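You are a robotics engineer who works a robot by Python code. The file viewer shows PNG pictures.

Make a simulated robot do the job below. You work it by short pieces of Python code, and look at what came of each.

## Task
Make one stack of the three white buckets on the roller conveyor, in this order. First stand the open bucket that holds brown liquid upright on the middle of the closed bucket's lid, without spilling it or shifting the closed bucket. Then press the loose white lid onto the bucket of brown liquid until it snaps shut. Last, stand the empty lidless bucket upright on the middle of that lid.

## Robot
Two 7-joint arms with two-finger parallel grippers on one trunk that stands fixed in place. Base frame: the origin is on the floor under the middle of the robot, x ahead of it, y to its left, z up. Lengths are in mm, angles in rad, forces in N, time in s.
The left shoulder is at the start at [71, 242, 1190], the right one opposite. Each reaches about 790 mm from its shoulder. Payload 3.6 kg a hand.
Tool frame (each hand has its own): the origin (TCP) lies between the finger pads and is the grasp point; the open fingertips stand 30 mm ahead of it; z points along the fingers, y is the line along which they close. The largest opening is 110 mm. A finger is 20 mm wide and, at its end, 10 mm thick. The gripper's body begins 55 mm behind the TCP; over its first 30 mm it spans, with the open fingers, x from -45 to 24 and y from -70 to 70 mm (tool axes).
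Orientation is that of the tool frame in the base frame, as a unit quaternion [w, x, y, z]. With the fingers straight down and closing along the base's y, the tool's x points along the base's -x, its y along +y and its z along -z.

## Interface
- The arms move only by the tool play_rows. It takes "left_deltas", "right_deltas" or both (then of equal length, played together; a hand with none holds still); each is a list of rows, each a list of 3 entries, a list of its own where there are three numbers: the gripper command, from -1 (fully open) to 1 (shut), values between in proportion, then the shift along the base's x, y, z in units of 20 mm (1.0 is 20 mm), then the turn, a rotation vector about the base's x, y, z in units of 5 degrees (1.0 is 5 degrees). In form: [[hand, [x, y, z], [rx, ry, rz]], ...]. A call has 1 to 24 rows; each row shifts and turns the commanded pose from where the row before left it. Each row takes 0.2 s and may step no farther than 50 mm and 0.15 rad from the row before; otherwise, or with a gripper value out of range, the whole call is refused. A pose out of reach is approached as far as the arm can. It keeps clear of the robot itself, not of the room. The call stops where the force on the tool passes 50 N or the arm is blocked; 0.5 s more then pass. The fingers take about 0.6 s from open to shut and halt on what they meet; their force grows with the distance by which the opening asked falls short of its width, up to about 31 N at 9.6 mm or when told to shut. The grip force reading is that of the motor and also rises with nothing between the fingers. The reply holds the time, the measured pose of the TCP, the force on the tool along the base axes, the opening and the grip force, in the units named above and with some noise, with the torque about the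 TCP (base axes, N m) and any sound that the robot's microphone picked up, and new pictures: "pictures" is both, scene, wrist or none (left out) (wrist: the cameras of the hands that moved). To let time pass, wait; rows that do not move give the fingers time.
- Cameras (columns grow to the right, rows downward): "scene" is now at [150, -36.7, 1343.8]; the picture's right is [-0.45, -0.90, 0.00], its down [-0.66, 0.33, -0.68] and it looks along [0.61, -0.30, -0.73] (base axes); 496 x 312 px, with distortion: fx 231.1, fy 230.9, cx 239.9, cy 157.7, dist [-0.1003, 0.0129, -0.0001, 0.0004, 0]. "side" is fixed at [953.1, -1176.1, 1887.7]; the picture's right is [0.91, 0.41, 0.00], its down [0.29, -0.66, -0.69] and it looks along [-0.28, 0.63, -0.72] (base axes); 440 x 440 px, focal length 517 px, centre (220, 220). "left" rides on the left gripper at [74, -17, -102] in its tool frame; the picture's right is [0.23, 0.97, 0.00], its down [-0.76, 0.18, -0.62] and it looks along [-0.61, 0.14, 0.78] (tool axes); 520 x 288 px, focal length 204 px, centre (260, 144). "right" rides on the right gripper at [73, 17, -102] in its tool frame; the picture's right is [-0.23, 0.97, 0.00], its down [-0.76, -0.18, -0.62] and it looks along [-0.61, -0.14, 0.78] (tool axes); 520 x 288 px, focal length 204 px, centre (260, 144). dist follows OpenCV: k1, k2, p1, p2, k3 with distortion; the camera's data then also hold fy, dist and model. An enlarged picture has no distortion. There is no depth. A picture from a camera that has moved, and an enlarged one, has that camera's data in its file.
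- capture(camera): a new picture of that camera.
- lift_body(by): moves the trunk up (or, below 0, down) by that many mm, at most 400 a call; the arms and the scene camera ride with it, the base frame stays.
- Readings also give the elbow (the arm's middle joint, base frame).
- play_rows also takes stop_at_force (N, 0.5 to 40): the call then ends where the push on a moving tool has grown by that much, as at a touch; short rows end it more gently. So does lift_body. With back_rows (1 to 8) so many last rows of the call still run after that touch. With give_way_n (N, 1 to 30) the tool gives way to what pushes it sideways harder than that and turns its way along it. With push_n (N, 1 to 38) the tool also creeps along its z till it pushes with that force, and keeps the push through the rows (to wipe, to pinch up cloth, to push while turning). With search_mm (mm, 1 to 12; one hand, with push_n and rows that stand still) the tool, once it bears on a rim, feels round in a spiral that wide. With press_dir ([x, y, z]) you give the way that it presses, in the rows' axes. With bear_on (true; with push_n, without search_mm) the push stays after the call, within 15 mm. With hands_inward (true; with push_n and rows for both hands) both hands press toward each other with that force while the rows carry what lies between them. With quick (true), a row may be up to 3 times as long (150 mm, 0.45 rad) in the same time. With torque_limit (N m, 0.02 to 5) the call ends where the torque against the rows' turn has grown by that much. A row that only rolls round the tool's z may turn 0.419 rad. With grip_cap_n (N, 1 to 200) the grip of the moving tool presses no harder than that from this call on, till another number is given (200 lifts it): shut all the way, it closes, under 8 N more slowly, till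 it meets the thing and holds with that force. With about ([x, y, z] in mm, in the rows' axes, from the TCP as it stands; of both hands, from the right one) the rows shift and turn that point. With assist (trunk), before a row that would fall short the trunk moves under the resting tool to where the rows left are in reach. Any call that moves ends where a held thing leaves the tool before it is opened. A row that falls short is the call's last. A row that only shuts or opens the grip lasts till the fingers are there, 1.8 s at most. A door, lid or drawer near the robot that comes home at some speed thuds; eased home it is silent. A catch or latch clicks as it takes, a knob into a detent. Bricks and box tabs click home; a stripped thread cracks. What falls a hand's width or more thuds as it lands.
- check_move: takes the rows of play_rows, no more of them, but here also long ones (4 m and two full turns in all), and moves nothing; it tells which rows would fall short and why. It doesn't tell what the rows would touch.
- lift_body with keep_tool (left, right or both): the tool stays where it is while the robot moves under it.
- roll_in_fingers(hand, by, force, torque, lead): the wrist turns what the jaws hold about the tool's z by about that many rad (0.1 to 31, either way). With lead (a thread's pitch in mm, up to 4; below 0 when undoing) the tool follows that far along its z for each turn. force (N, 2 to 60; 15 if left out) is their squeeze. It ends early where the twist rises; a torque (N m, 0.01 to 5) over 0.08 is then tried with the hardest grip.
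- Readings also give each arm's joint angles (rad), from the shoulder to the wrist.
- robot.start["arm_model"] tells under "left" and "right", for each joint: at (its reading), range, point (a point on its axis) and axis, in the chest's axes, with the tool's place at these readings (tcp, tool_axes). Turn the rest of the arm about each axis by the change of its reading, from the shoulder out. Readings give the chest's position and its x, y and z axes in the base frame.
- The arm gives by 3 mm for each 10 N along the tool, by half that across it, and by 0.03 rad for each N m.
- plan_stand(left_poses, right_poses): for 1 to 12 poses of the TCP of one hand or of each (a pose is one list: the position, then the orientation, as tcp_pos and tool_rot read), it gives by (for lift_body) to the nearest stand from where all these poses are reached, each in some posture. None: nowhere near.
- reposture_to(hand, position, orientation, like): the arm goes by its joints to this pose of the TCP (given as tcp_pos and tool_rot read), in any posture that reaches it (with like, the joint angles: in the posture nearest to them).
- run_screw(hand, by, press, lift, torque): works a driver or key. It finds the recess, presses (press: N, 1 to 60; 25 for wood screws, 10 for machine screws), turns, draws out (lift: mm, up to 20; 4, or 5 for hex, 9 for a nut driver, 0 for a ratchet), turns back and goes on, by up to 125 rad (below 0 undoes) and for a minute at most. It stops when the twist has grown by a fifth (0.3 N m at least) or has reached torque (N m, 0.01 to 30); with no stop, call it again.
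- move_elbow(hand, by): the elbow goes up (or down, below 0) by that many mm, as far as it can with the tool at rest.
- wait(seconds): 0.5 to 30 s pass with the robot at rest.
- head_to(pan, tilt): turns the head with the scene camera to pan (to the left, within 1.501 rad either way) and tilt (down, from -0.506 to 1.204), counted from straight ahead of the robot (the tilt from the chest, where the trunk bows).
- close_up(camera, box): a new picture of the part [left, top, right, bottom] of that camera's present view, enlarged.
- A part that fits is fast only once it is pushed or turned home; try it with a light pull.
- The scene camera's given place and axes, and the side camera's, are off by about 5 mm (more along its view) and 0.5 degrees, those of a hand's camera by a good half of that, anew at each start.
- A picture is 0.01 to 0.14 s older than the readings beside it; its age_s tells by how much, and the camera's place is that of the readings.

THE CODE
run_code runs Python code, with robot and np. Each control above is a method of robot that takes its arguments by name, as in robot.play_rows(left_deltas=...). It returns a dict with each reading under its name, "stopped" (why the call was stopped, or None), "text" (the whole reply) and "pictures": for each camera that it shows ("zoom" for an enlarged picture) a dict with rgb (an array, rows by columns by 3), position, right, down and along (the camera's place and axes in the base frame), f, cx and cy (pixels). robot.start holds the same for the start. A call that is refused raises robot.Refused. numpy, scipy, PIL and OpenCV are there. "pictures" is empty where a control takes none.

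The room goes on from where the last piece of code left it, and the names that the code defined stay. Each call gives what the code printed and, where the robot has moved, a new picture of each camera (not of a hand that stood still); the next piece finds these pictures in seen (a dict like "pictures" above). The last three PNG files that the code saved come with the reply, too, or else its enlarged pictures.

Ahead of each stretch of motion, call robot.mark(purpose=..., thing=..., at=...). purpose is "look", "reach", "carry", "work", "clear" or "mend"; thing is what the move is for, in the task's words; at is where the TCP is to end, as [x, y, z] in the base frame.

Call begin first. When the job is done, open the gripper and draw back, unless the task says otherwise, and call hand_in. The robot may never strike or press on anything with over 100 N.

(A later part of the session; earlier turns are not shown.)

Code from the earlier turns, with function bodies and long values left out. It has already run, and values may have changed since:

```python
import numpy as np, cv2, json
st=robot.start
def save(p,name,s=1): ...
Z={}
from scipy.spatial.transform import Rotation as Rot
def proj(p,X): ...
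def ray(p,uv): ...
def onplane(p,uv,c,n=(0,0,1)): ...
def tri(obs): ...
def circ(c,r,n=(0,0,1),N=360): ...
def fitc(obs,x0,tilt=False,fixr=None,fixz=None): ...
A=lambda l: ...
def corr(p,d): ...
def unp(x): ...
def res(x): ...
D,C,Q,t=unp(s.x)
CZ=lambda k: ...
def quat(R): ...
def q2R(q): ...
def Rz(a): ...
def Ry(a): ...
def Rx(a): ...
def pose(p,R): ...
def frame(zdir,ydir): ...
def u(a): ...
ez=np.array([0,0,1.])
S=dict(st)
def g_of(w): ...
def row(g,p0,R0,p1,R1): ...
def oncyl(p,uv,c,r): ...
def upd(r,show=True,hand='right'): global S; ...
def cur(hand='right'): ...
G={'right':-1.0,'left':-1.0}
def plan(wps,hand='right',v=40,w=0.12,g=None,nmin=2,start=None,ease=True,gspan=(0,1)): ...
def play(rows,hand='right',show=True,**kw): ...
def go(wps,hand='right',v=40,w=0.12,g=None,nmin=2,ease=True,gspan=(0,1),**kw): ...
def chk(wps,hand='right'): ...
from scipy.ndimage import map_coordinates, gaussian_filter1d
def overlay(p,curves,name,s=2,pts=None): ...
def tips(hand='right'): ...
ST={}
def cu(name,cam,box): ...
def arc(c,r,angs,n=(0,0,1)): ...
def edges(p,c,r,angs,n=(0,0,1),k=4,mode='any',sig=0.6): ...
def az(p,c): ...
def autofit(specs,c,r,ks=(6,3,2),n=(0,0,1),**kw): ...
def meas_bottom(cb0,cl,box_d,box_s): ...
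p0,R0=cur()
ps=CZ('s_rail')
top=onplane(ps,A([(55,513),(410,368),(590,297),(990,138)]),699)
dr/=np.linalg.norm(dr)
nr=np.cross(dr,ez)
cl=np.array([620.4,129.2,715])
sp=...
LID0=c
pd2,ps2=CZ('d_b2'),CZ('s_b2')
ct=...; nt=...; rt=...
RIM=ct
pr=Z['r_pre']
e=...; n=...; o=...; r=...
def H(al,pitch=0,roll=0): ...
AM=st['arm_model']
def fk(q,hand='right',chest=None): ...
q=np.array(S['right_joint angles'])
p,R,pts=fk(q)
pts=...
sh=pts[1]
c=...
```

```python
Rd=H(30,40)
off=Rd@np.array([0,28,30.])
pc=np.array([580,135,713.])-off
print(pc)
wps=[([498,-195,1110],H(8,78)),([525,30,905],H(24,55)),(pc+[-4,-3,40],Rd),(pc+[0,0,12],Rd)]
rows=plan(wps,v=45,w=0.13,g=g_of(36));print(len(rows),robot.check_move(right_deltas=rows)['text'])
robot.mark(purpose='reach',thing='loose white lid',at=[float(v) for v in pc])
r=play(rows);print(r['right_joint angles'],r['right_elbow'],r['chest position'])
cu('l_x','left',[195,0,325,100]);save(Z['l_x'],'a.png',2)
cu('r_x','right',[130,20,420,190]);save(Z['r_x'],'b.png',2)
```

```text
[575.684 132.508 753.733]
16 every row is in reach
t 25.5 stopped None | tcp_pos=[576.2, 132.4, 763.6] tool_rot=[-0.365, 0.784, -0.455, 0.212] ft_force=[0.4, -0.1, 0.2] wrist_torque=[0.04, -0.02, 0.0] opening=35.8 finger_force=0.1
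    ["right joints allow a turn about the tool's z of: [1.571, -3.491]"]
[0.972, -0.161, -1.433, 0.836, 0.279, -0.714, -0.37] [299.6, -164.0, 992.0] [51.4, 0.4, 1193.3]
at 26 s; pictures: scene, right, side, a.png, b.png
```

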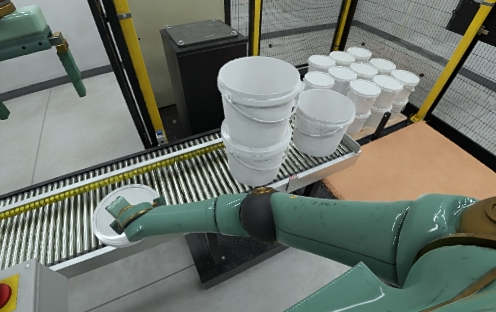

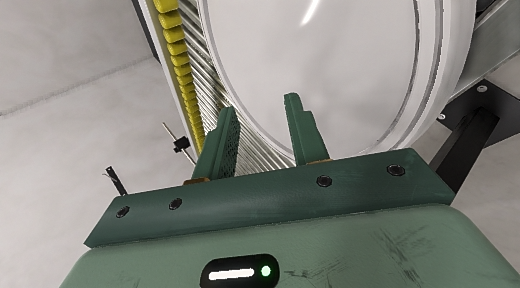

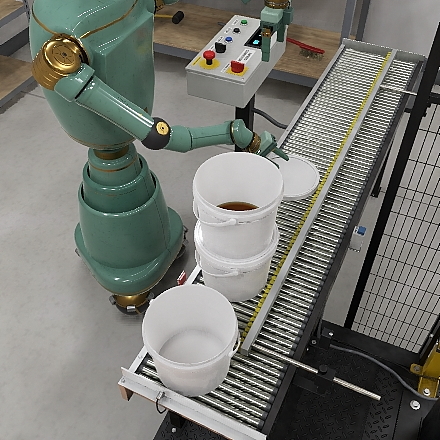

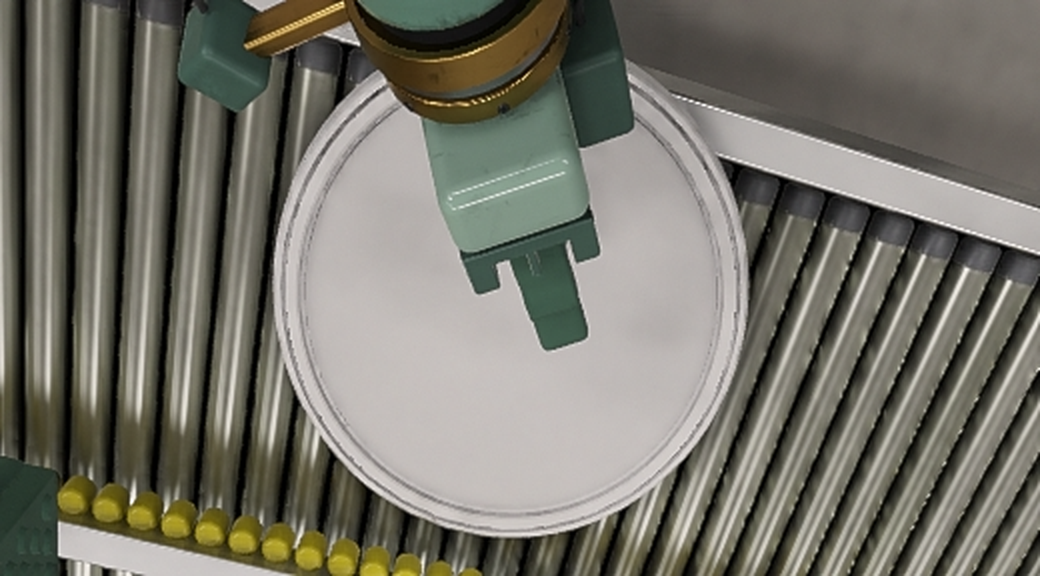

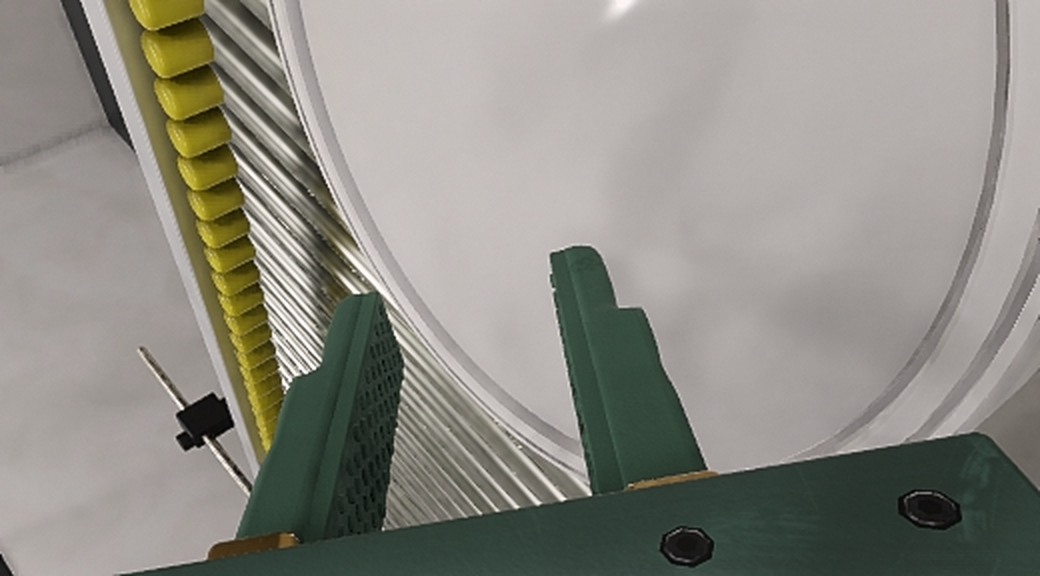

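```python
Z['r_lidfull']=seen['right'];ST['r_lidfull']={k:v for k,v in S.items() if k not in('pictures','text')}
cu('r_ridge','right',[360,0,500,130]);save(Z['r_ridge'],'c.png',2)
g=G['right'];p0,R0=cur()
robot.mark(purpose='work',thing='loose white lid',at=[float(v) for v in p0+[-35,4,-12]])
r=play([[g,[0,0,-3/20],[0,0,0]]]*7,stop_at_force=3)
if r['stopped']:
    ptouch=cur()[0]
    rows=[[g,[-a/20,a*4/35/20,0],[0,0,0]] for a in (2,4,6,6,6,6,3,2)]
    r=play(rows,push_n=5,press_dir=[0,0,-1])
cu('l_x','left',[195,0,325,100]);save(Z['l_x'],'a.png',2)
cu('r_x','right',[130,20,420,190]);save(Z['r_x'],'b.png',2)
```

```text
t 27.4 stopped stopped in row 7 (right hand): the force on the tool changed by as much as was asked; the commanded pose now lies on the row's line, as far along as the tool got | tcp_pos=[576.1, 133.7, 750.3] tool_rot=[-0.366, 0.783, -0.455, 0.213] ft_force=[0.2, -0.3, 2.2] wrist_torque=[0.01, -0.05, -0.03] opening=36.0 finger_force=0.1
    ["right joints allow a turn about the tool's z of: [1.396, -3.491]", "stopped in row 7 (right hand): the force on the tool changed by as much as was asked; the commanded pose now lies on the row's line, as far along as the tool got"]
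t 29.4 stopped None | tcp_pos=[542.2, 134.7, 750.7] tool_rot=[-0.367, 0.783, -0.454, 0.217] ft_force=[3.8, -0.6, 3.6] wrist_torque=[-0.02, -0.17, 0.0] opening=35.4 finger_force=0.1
    ["right joints allow a turn about the tool's z of: [1.222, -3.665]"]
at 29 s; pictures: scene, right, side, c.png, a.png, b.png
```

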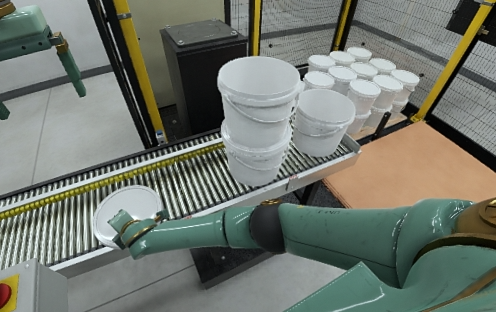

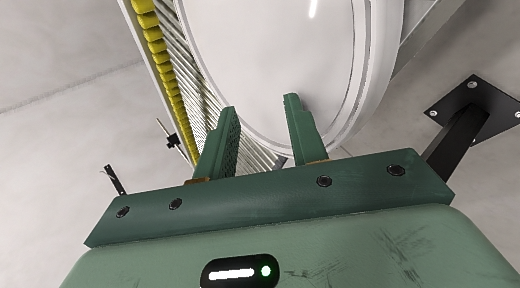

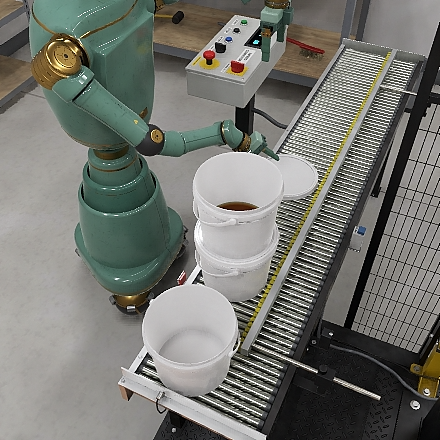

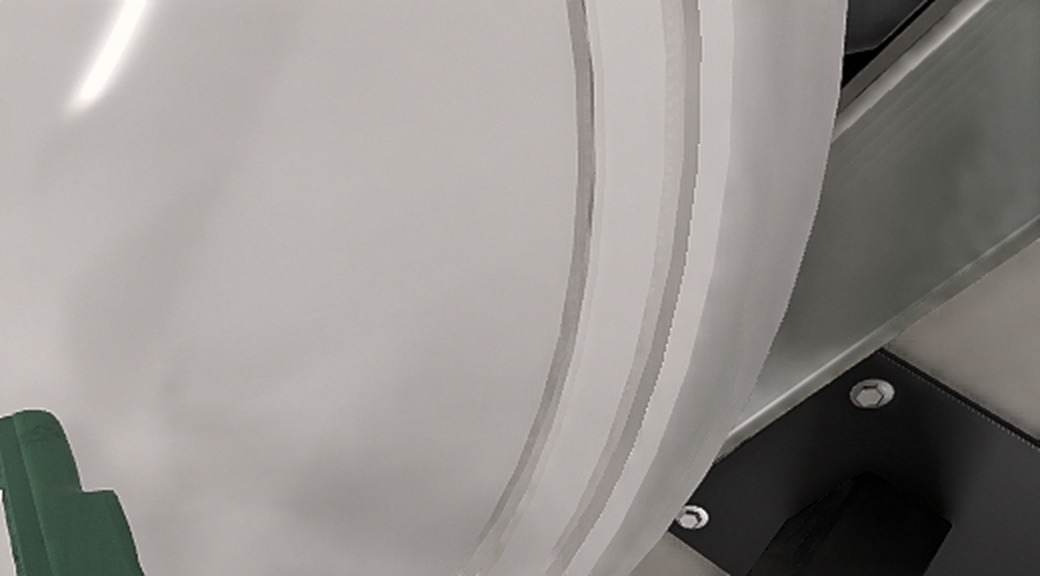

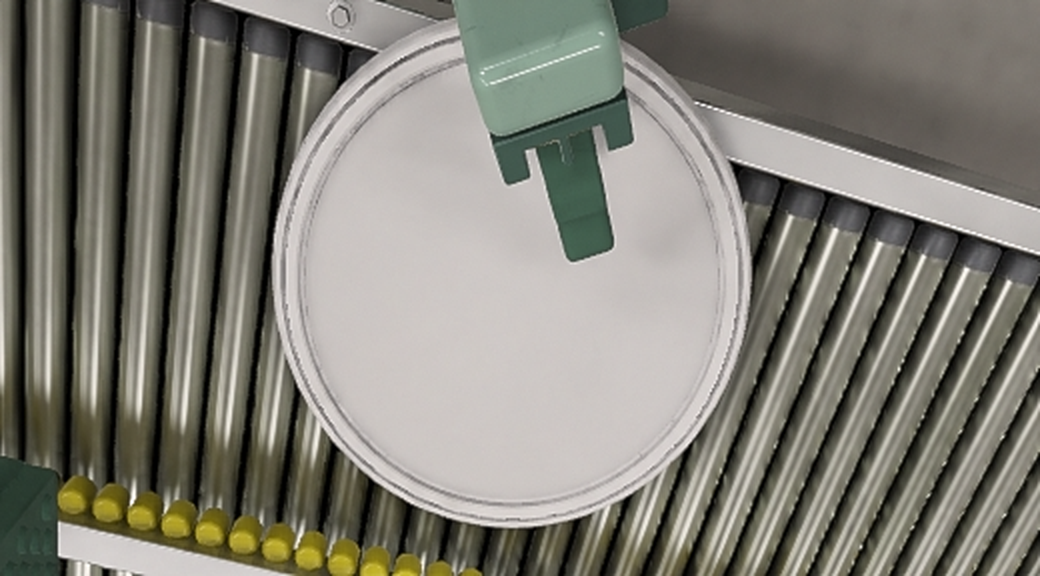

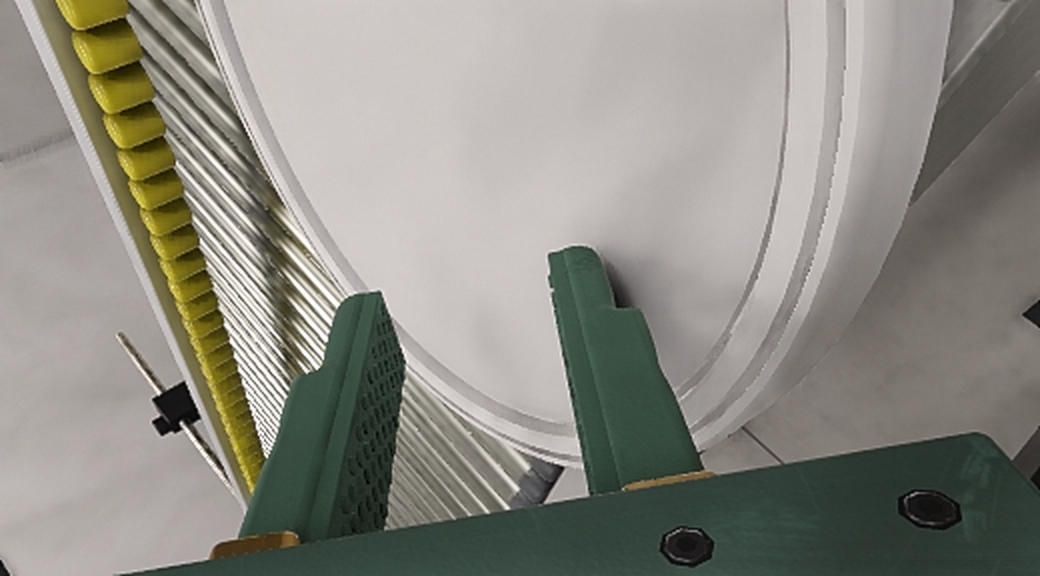

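```python
def meas_lid(c0,angs=np.r_[-130:130:4]):
    cu('l_x','left',[195,0,325,100]);p=CZ('l_x');best=None
    for dx in np.arange(-30,6,2.):
        for dy in (-6,-3,0,3,6):
            c=np.array(c0)+[dx,dy,0];g=np.asarray(p['rgb']).mean(2)
            a=proj(p,arc(c,107,angs));b=proj(p,arc(c,112,angs))
            sc=np.mean(map_coordinates(g,a[:,::-1].T,order=1)-map_coordinates(g,b[:,::-1].T,order=1))
            if best is None or sc>best[0]:best=(sc,c)
    c,r,n,e,o=autofit([(p,angs,'dark')],best[1],104.7,ks=(3,2,2),fixz=715.5)
    overlay(p,[],'a.png',pts=o[0][1]);print('lid',c,r,e);return c
LID=meas_lid(LID0)
g=G['right'];p0,R0=cur()
robot.mark(purpose='work',thing='loose white lid',at=[float(v) for v in p0+[-48,0,1]])
rows=[[g,[-2/20,0,0.9/20],[0,0,0]]]+[[g,[-a/20,0,0],[0,0,0]] for a in (4,5,5,4,3,3,2)]
r=play(rows,stop_at_force=10)
LID=meas_lid(LID)
cu('r_x','right',[130,20,420,190]);save(Z['r_x'],'b.png',2)
```

```text
lid [615.2 128.6 715.5] 104.7 0.14
t 31.3 stopped None | tcp_pos=[513.1, 135.7, 749.6] tool_rot=[-0.367, 0.783, -0.455, 0.214] ft_force=[1.8, 0.2, 3.6] wrist_torque=[0.07, -0.03, -0.05] opening=35.5 finger_force=0.0
    ["right joints allow a turn about the tool's z of: [1.222, -3.84]"]
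lid [606.6 137.2 715.5] 104.9 0.17
at 31 s; pictures: scene, right, side, a.png, b.png
```

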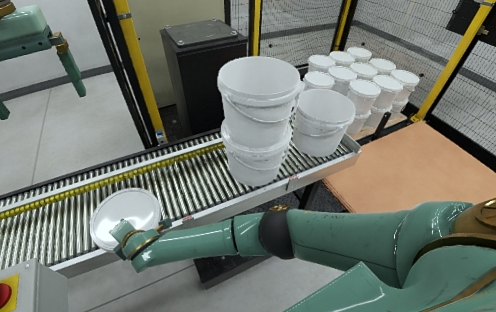

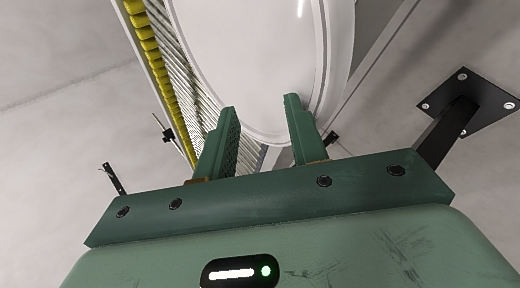

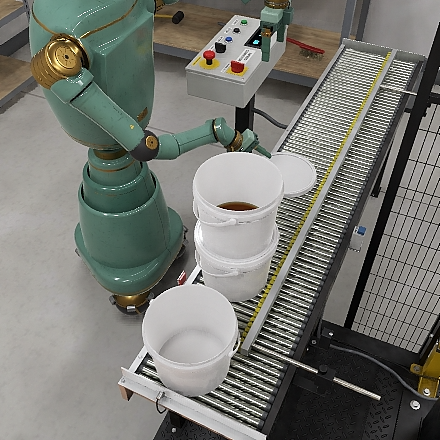

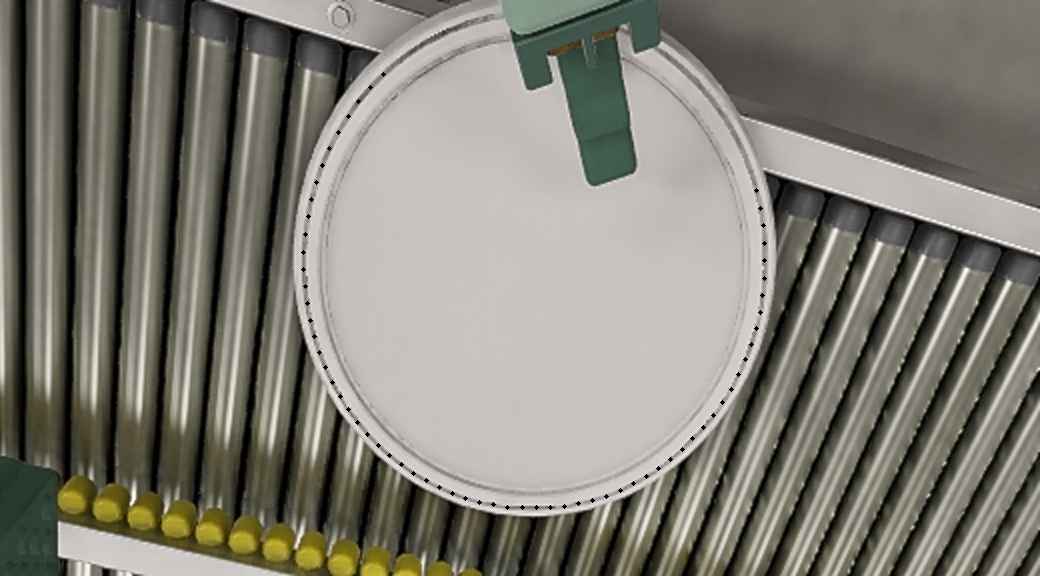

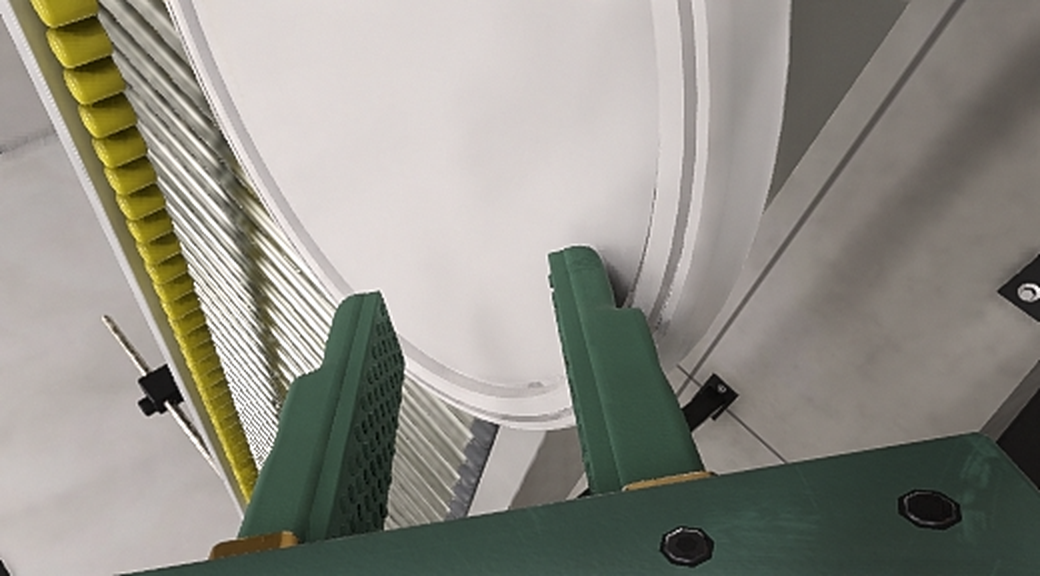

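```python
rows=[[g,[-2/20,0,0.8/20],[0,0,0]]]+[[g,[-a/20,-a/6/20,0],[0,0,0]] for a in (4,4,4,3,2)]
r=play(rows,stop_at_force=10)
LID=meas_lid(LID,np.r_[-115:115:4])
cu('r_x','right',[130,20,420,190]);save(Z['r_x'],'b.png',2)
```

```text
t 32.8 stopped None | tcp_pos=[493.7, 133.8, 750.1] tool_rot=[-0.366, 0.783, -0.455, 0.213] ft_force=[-0.6, 0.5, 2.6] wrist_torque=[0.03, 0.02, 0.03] opening=35.7 finger_force=0.0
    ["right joints allow a turn about the tool's z of: [1.222, -3.84]"]
lid [587.8 144.1 715.5] 104.8 0.17
at 33 s; pictures: scene, right, side, a.png, b.png
```

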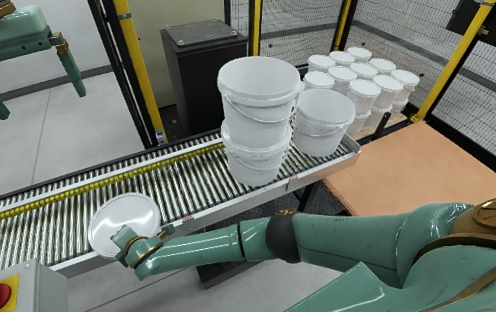

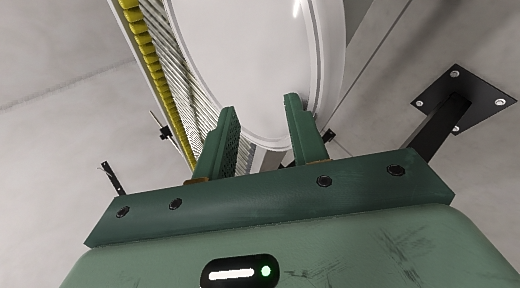

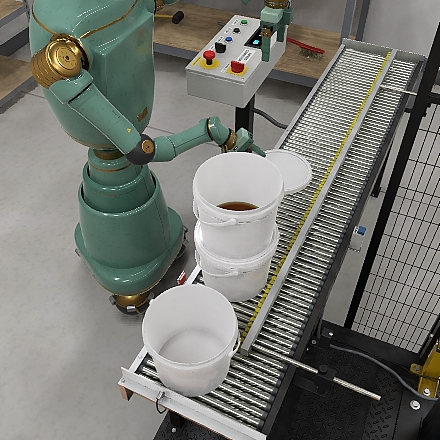

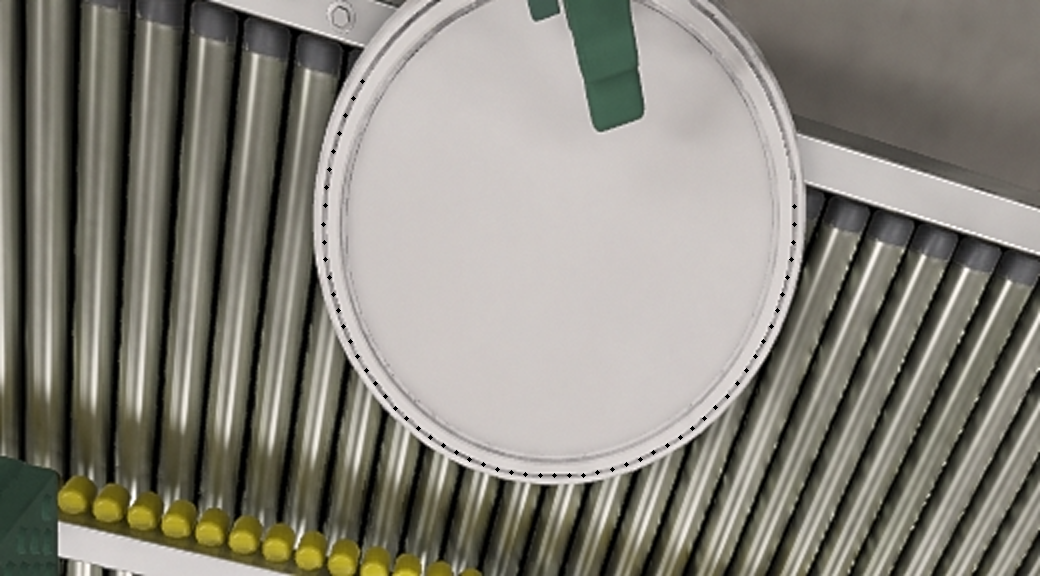

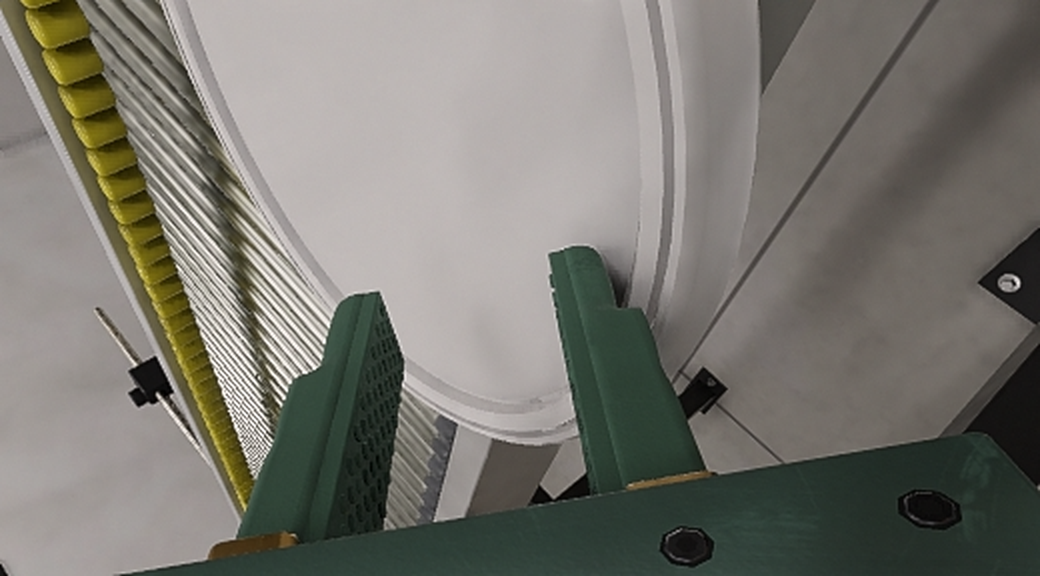

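```python
p0,R0=cur();Rh=H(30)
Lc=np.array([LID[0],LID[1],706.])
wps=[(p0+[0,0,11],R0),([455,104,757],H(30,28)),(Lc-151*u(30),Rh)]
rows=plan(wps,v=22,w=0.12,g=g_of(40));print(len(rows),robot.check_move(right_deltas=rows)['text'])
print(chk(wps+[(Lc-123*u(30),Rh),(Lc-123*u(30)+[0,0,60],Rh)]))
robot.mark(purpose='reach',thing='loose white lid',at=[float(v) for v in Lc-123*u(30)])
if 'every row' in robot.check_move(right_deltas=rows)['text']:
    r=play(rows);print(r['right_joint angles'],r['right_elbow'],r['chest position'])
    LID=meas_lid(LID,np.r_[-115:115:4])
    Z['r_pp']=robot.capture(camera='right')['pictures']['right']
    cu('r_x','right',[180,0,400,170]);overlay(Z['r_x'],[arc(LID,104.7,np.r_[180:270:2]),arc(LID-[0,0,17],109,np.r_[180:270:2]),tips()],'b.png',2)
```

```text
9 every row is in reach
every row is in reach
t 34.9 stopped None | tcp_pos=[457.3, 69.5, 706.4] tool_rot=[-0.612, 0.613, -0.353, 0.353] ft_force=[-0.8, 0.7, -0.5] wrist_torque=[-0.05, 0.0, -0.02] opening=39.3 finger_force=0.0
    ["right joints allow a turn about the tool's z of: [1.745, -4.189]"]
[0.548, 0.005, -1.515, 0.812, -1.463, -1.037, 1.203] [195.4, -211.9, 903.1] [51.1, 0.4, 1193.9]
lid [586.9 143.8 715.5] 104.8 0.16
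at 35 s; pictures: scene, right, side, a.png, b.png
```

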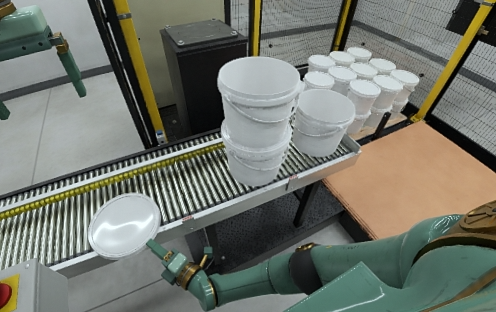

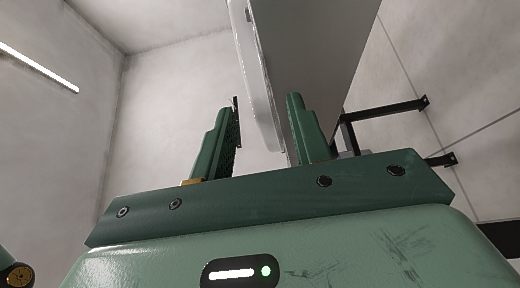

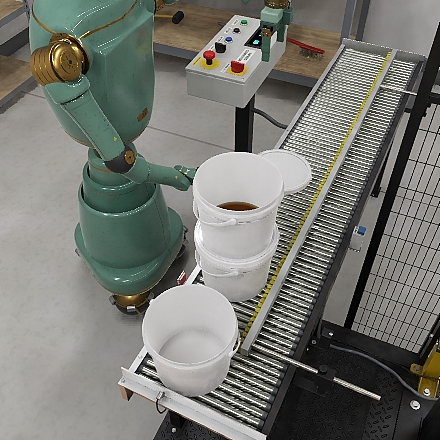

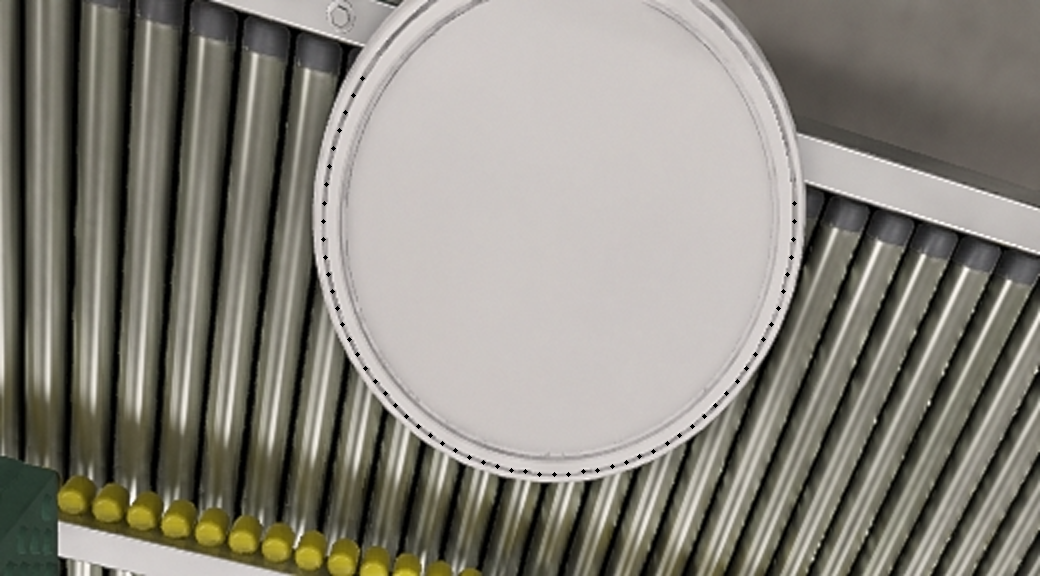

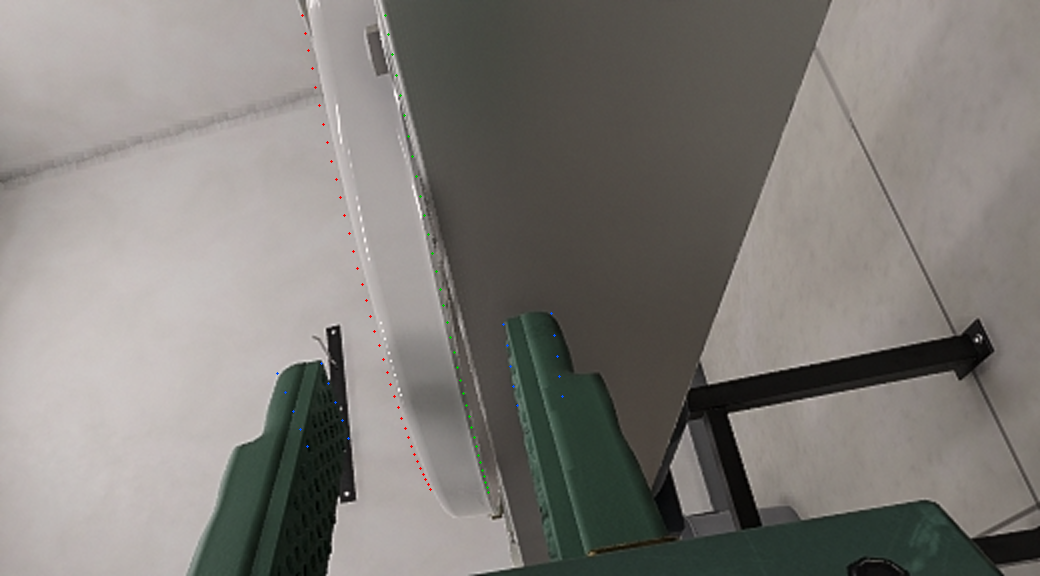

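```python
Lc=np.array([LID[0],LID[1],707.2])
go([(Lc-123*u(30),Rh)],v=9,g=g_of(34))
play([[g_of(24),[0,0,0],[0,0,0]],[1,[0,0,0],[0,0,0]],[1,[0,0,0],[0,0,0]]])
LID=meas_lid(LID,np.r_[-115:115:4])
cu('r_x','right',[180,0,400,170]);save(Z['r_x'],'b.png',2);Z['r_pinch']=Z['r_x']
cu('s_x','scene',[80,185,190,275]);save(Z['s_x'],'c.png',2)
```

```text
t 36.4 stopped None | tcp_pos=[480.5, 81.6, 707.4] tool_rot=[-0.612, 0.614, -0.354, 0.353] ft_force=[0.3, 0.8, 0.1] wrist_torque=[0.01, -0.02, 0.0] opening=33.3 finger_force=0.0
    ["right joints allow a turn about the tool's z of: [1.571, -4.363]"]
t 37.6 stopped None | tcp_pos=[480.2, 82.1, 706.9] tool_rot=[-0.613, 0.613, -0.355, 0.351] ft_force=[0.8, 0.1, 0.3] wrist_torque=[-0.06, 0.06, -0.02] opening=15.7 finger_force=30.7
    ["right joints allow a turn about the tool's z of: [1.571, -4.363]"]
lid [586.3 144.4 715.5] 104.8 0.16
at 38 s; pictures: scene, right, side, a.png, b.png, c.png
```

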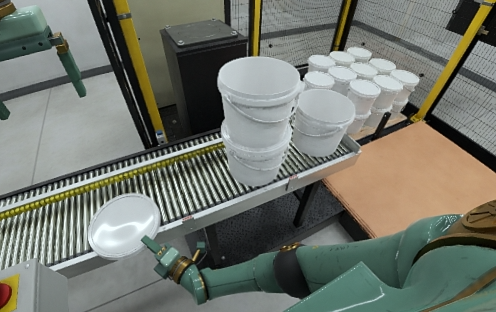

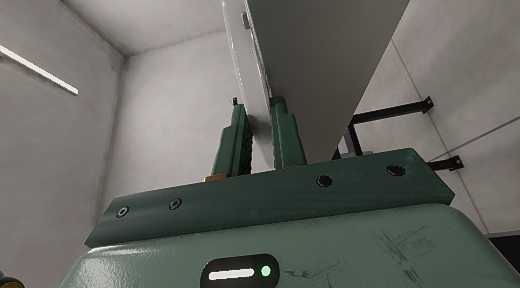

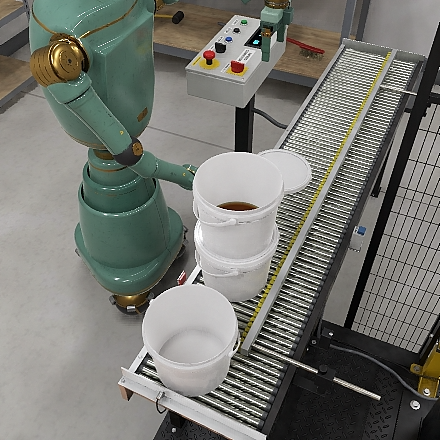

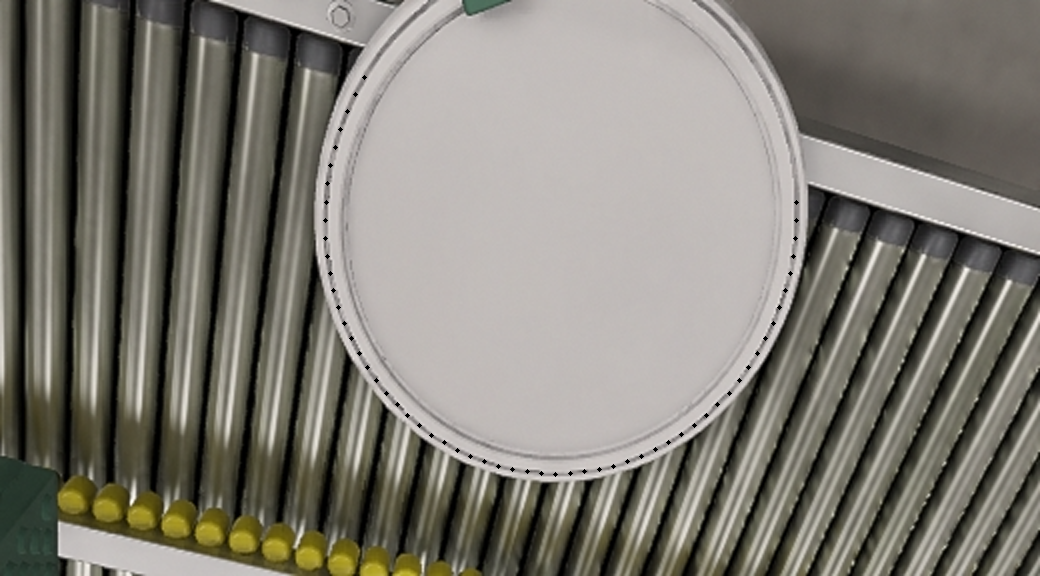

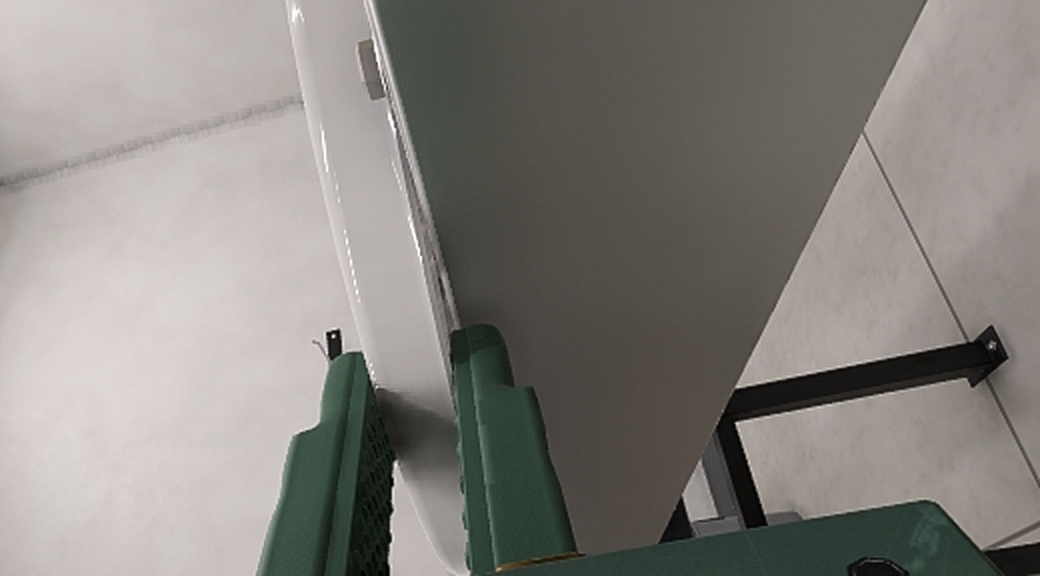

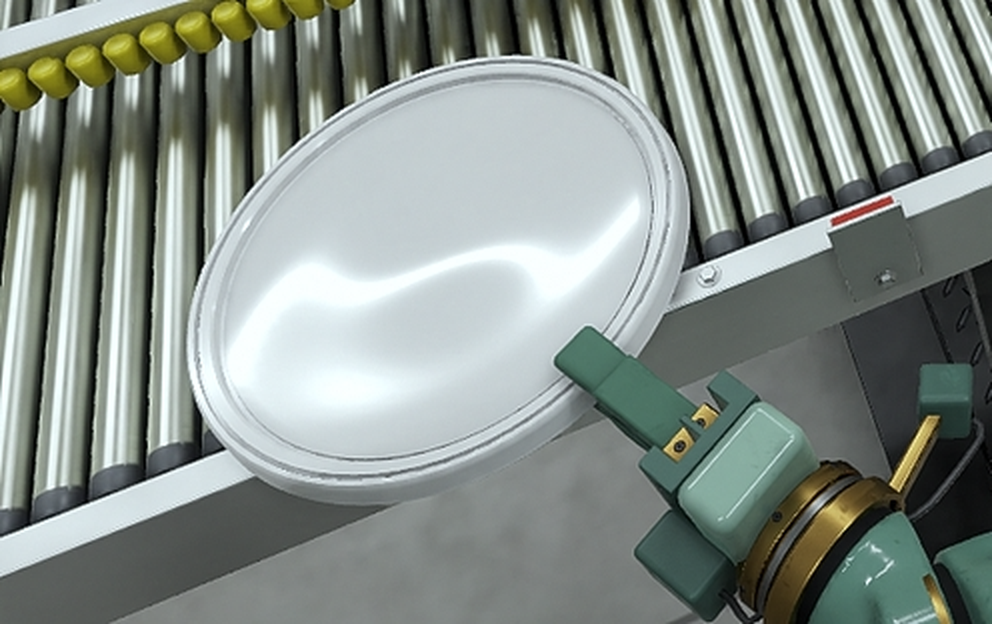

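```python
p0,R0=cur();lid_t=R0.T@(LID-p0);lid_n=R0.T@ez;print(lid_t,lid_n)
robot.mark(purpose='carry',thing='loose white lid',at=[float(v) for v in np.array([RIM[0],RIM[1],1088])-123*u(30)])
go([(p0+[0,-1,15],Rh),(p0+[4,-12,60],Rh)],v=14)
def meas_held(c0,n0,cams,ks=(5,3,2),fixr=104.7):
    sp=[]
    for nm,cam,angs in cams:
        full=robot.capture(camera=cam)['pictures'][cam]
        uv=proj(corr(full,D[nm]),circ(c0,116,n0));lo=uv.min(0)-2;hi=uv.max(0)+2
        h,w=full['rgb'].shape[:2]
        cu(nm+'_held',cam,[int(max(lo[0],0)),int(max(lo[1],0)),int(min(hi[0]+1,w)),int(min(hi[1]+8,h))]);sp.append((CZ(nm+'_held'),angs,'dark'))
    c,r,n,e,o=autofit(sp,c0,104.7,ks=ks,n=n0,tilt=True,fixr=fixr);print('held',c,r,n,e)
    for (p,uv),f in zip(o,'abc'):overlay(p,[],f+'.png',pts=uv)
    return c,n
p,R=cur()
c,n=meas_held(p+R@lid_t,R@lid_n,[('l','left',np.r_[-115:115:4]),('s','scene',np.r_[90:198:4,224:300:4]),('d','side',np.r_[-75:30:4])])
print(R.T@(c-p),R.T@n)
```

```text
[ -0.67   -8.944 123.012] [-0.005 -1.    -0.003]
t 39.5 stopped None | tcp_pos=[484.0, 68.5, 767.2] tool_rot=[0.613, -0.612, 0.353, -0.354] ft_force=[0.4, 0.2, 0.3] wrist_torque=[-0.02, 0.06, -0.01] opening=15.7 finger_force=31.0
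    ["right joints allow a turn about the tool's z of: [2.094, -4.363]"]
held [590.6 131.3 776.6] 104.7 [-0.004 -0.004  1.   ] 0.43
[ -1.043  -9.162 123.737] [ 0.002 -1.    -0.004]
at 39 s; pictures: scene, right, side, a.png, b.png, c.png
```

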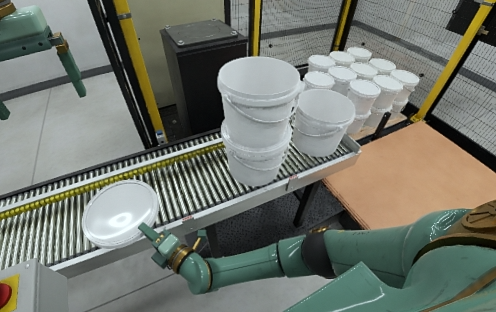

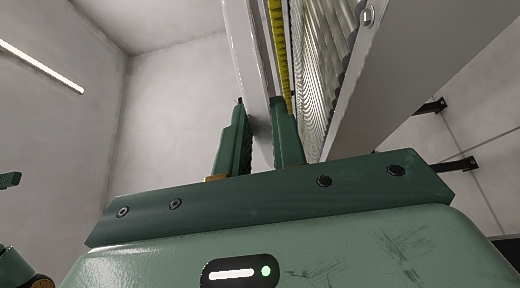

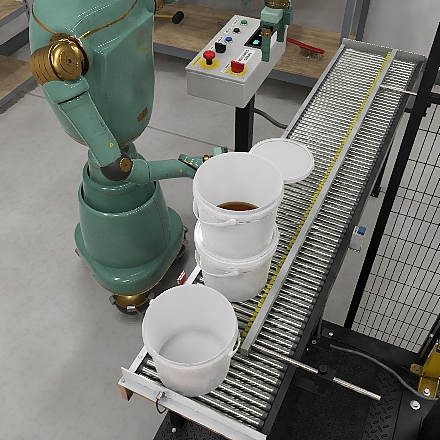

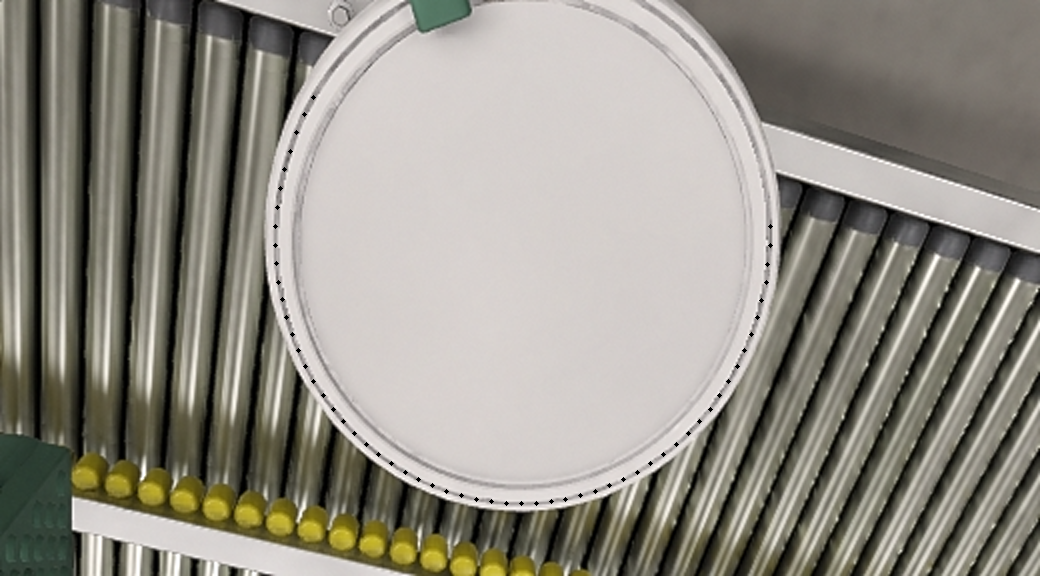

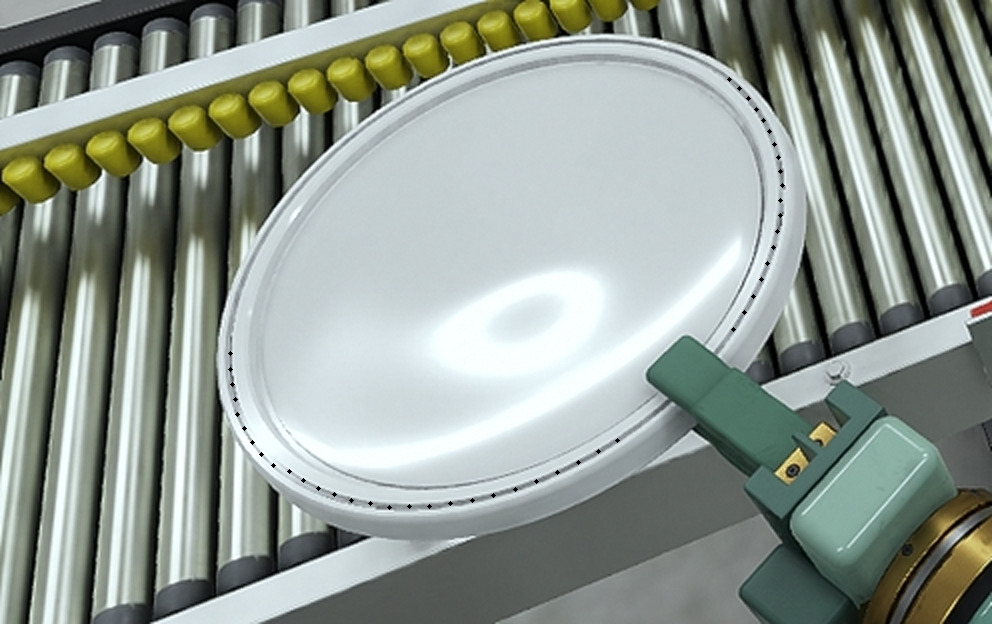

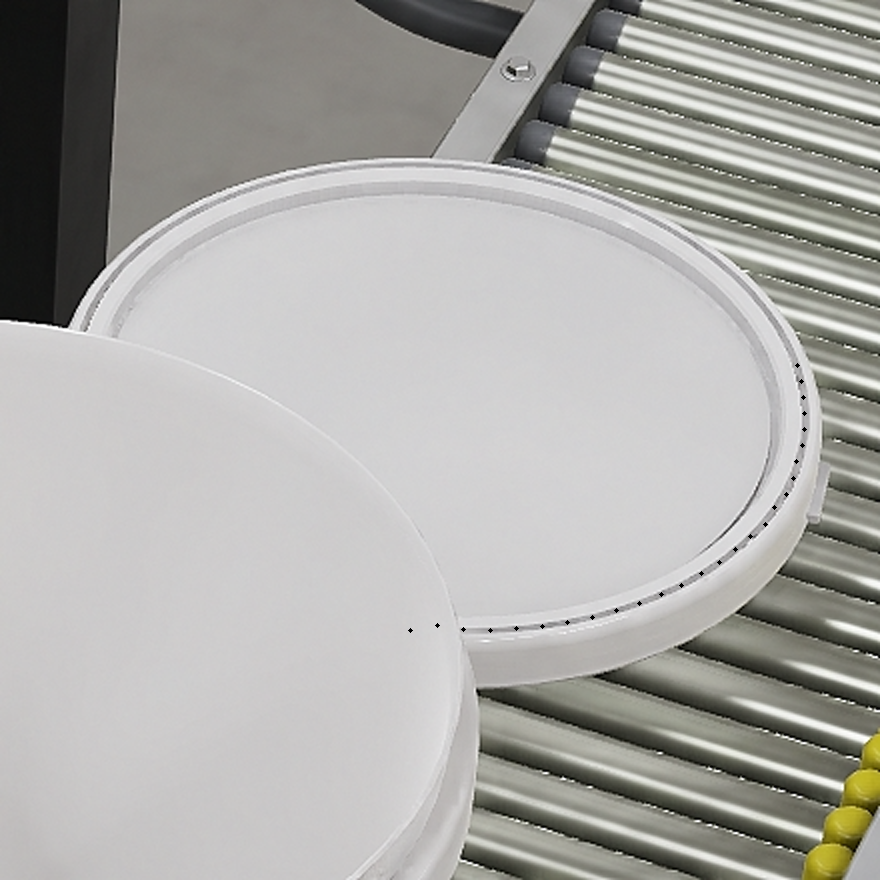

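```python
lid_t=np.array([-0.9,-9.1,123.4])
def LP(c,R): return (np.array(c,float)-R@lid_t,R)
Rp=H(30,5.4)
wps=[LP([610,30,900],Rh),LP([620,-20,1060],Rh),LP([620,-75,1122],Rh),LP([622,-285,1120],H(30,4)),LP([RIM[0]+1,RIM[1]+0.5,1103],Rp)]
rows=plan(wps,v=32,w=0.1);t_=robot.check_move(right_deltas=rows[:24])['text'];print(len(rows),t_,chk(wps))
if 'every row' in t_:
    r=play(rows);print(r['right_joint angles'],r['right_elbow'],r['chest position'])
    p,R=cur()
    c,n=meas_held(p+R@lid_t,R@lid_n,[('s','scene',np.r_[70:190:4]),('d','side',np.r_[-130:20:4])])
    print(R.T@(c-p),R.T@n)
    cu('r_x','right',[180,0,400,170]);save(Z['r_x'],'c.png',2)
```

```text
23 every row is in reach every row is in reach
t 44.9 stopped None | tcp_pos=[516.5, -389.0, 1106.6] tool_rot=[-0.584, 0.639, -0.368, 0.34] ft_force=[0.3, 0.7, -0.9] wrist_torque=[0.01, 0.09, 0.01] opening=15.7 finger_force=31.0
    ["right joints allow a turn about the tool's z of: [0.873, -5.411]"]
[0.513, 1.679, -0.677, 1.99, -2.112, -0.314, 2.206] [86.3, -552.0, 1210.9] [51.3, 0.1, 1193.3]
held [ 623.5 -325.3 1103.4] 104.7 [0.088 0.051 0.995] 0.25
[ -1.945  -7.661 124.316] [ 0.004 -1.     0.015]
at 45 s; pictures: scene, right, side, a.png, b.png, c.png
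```

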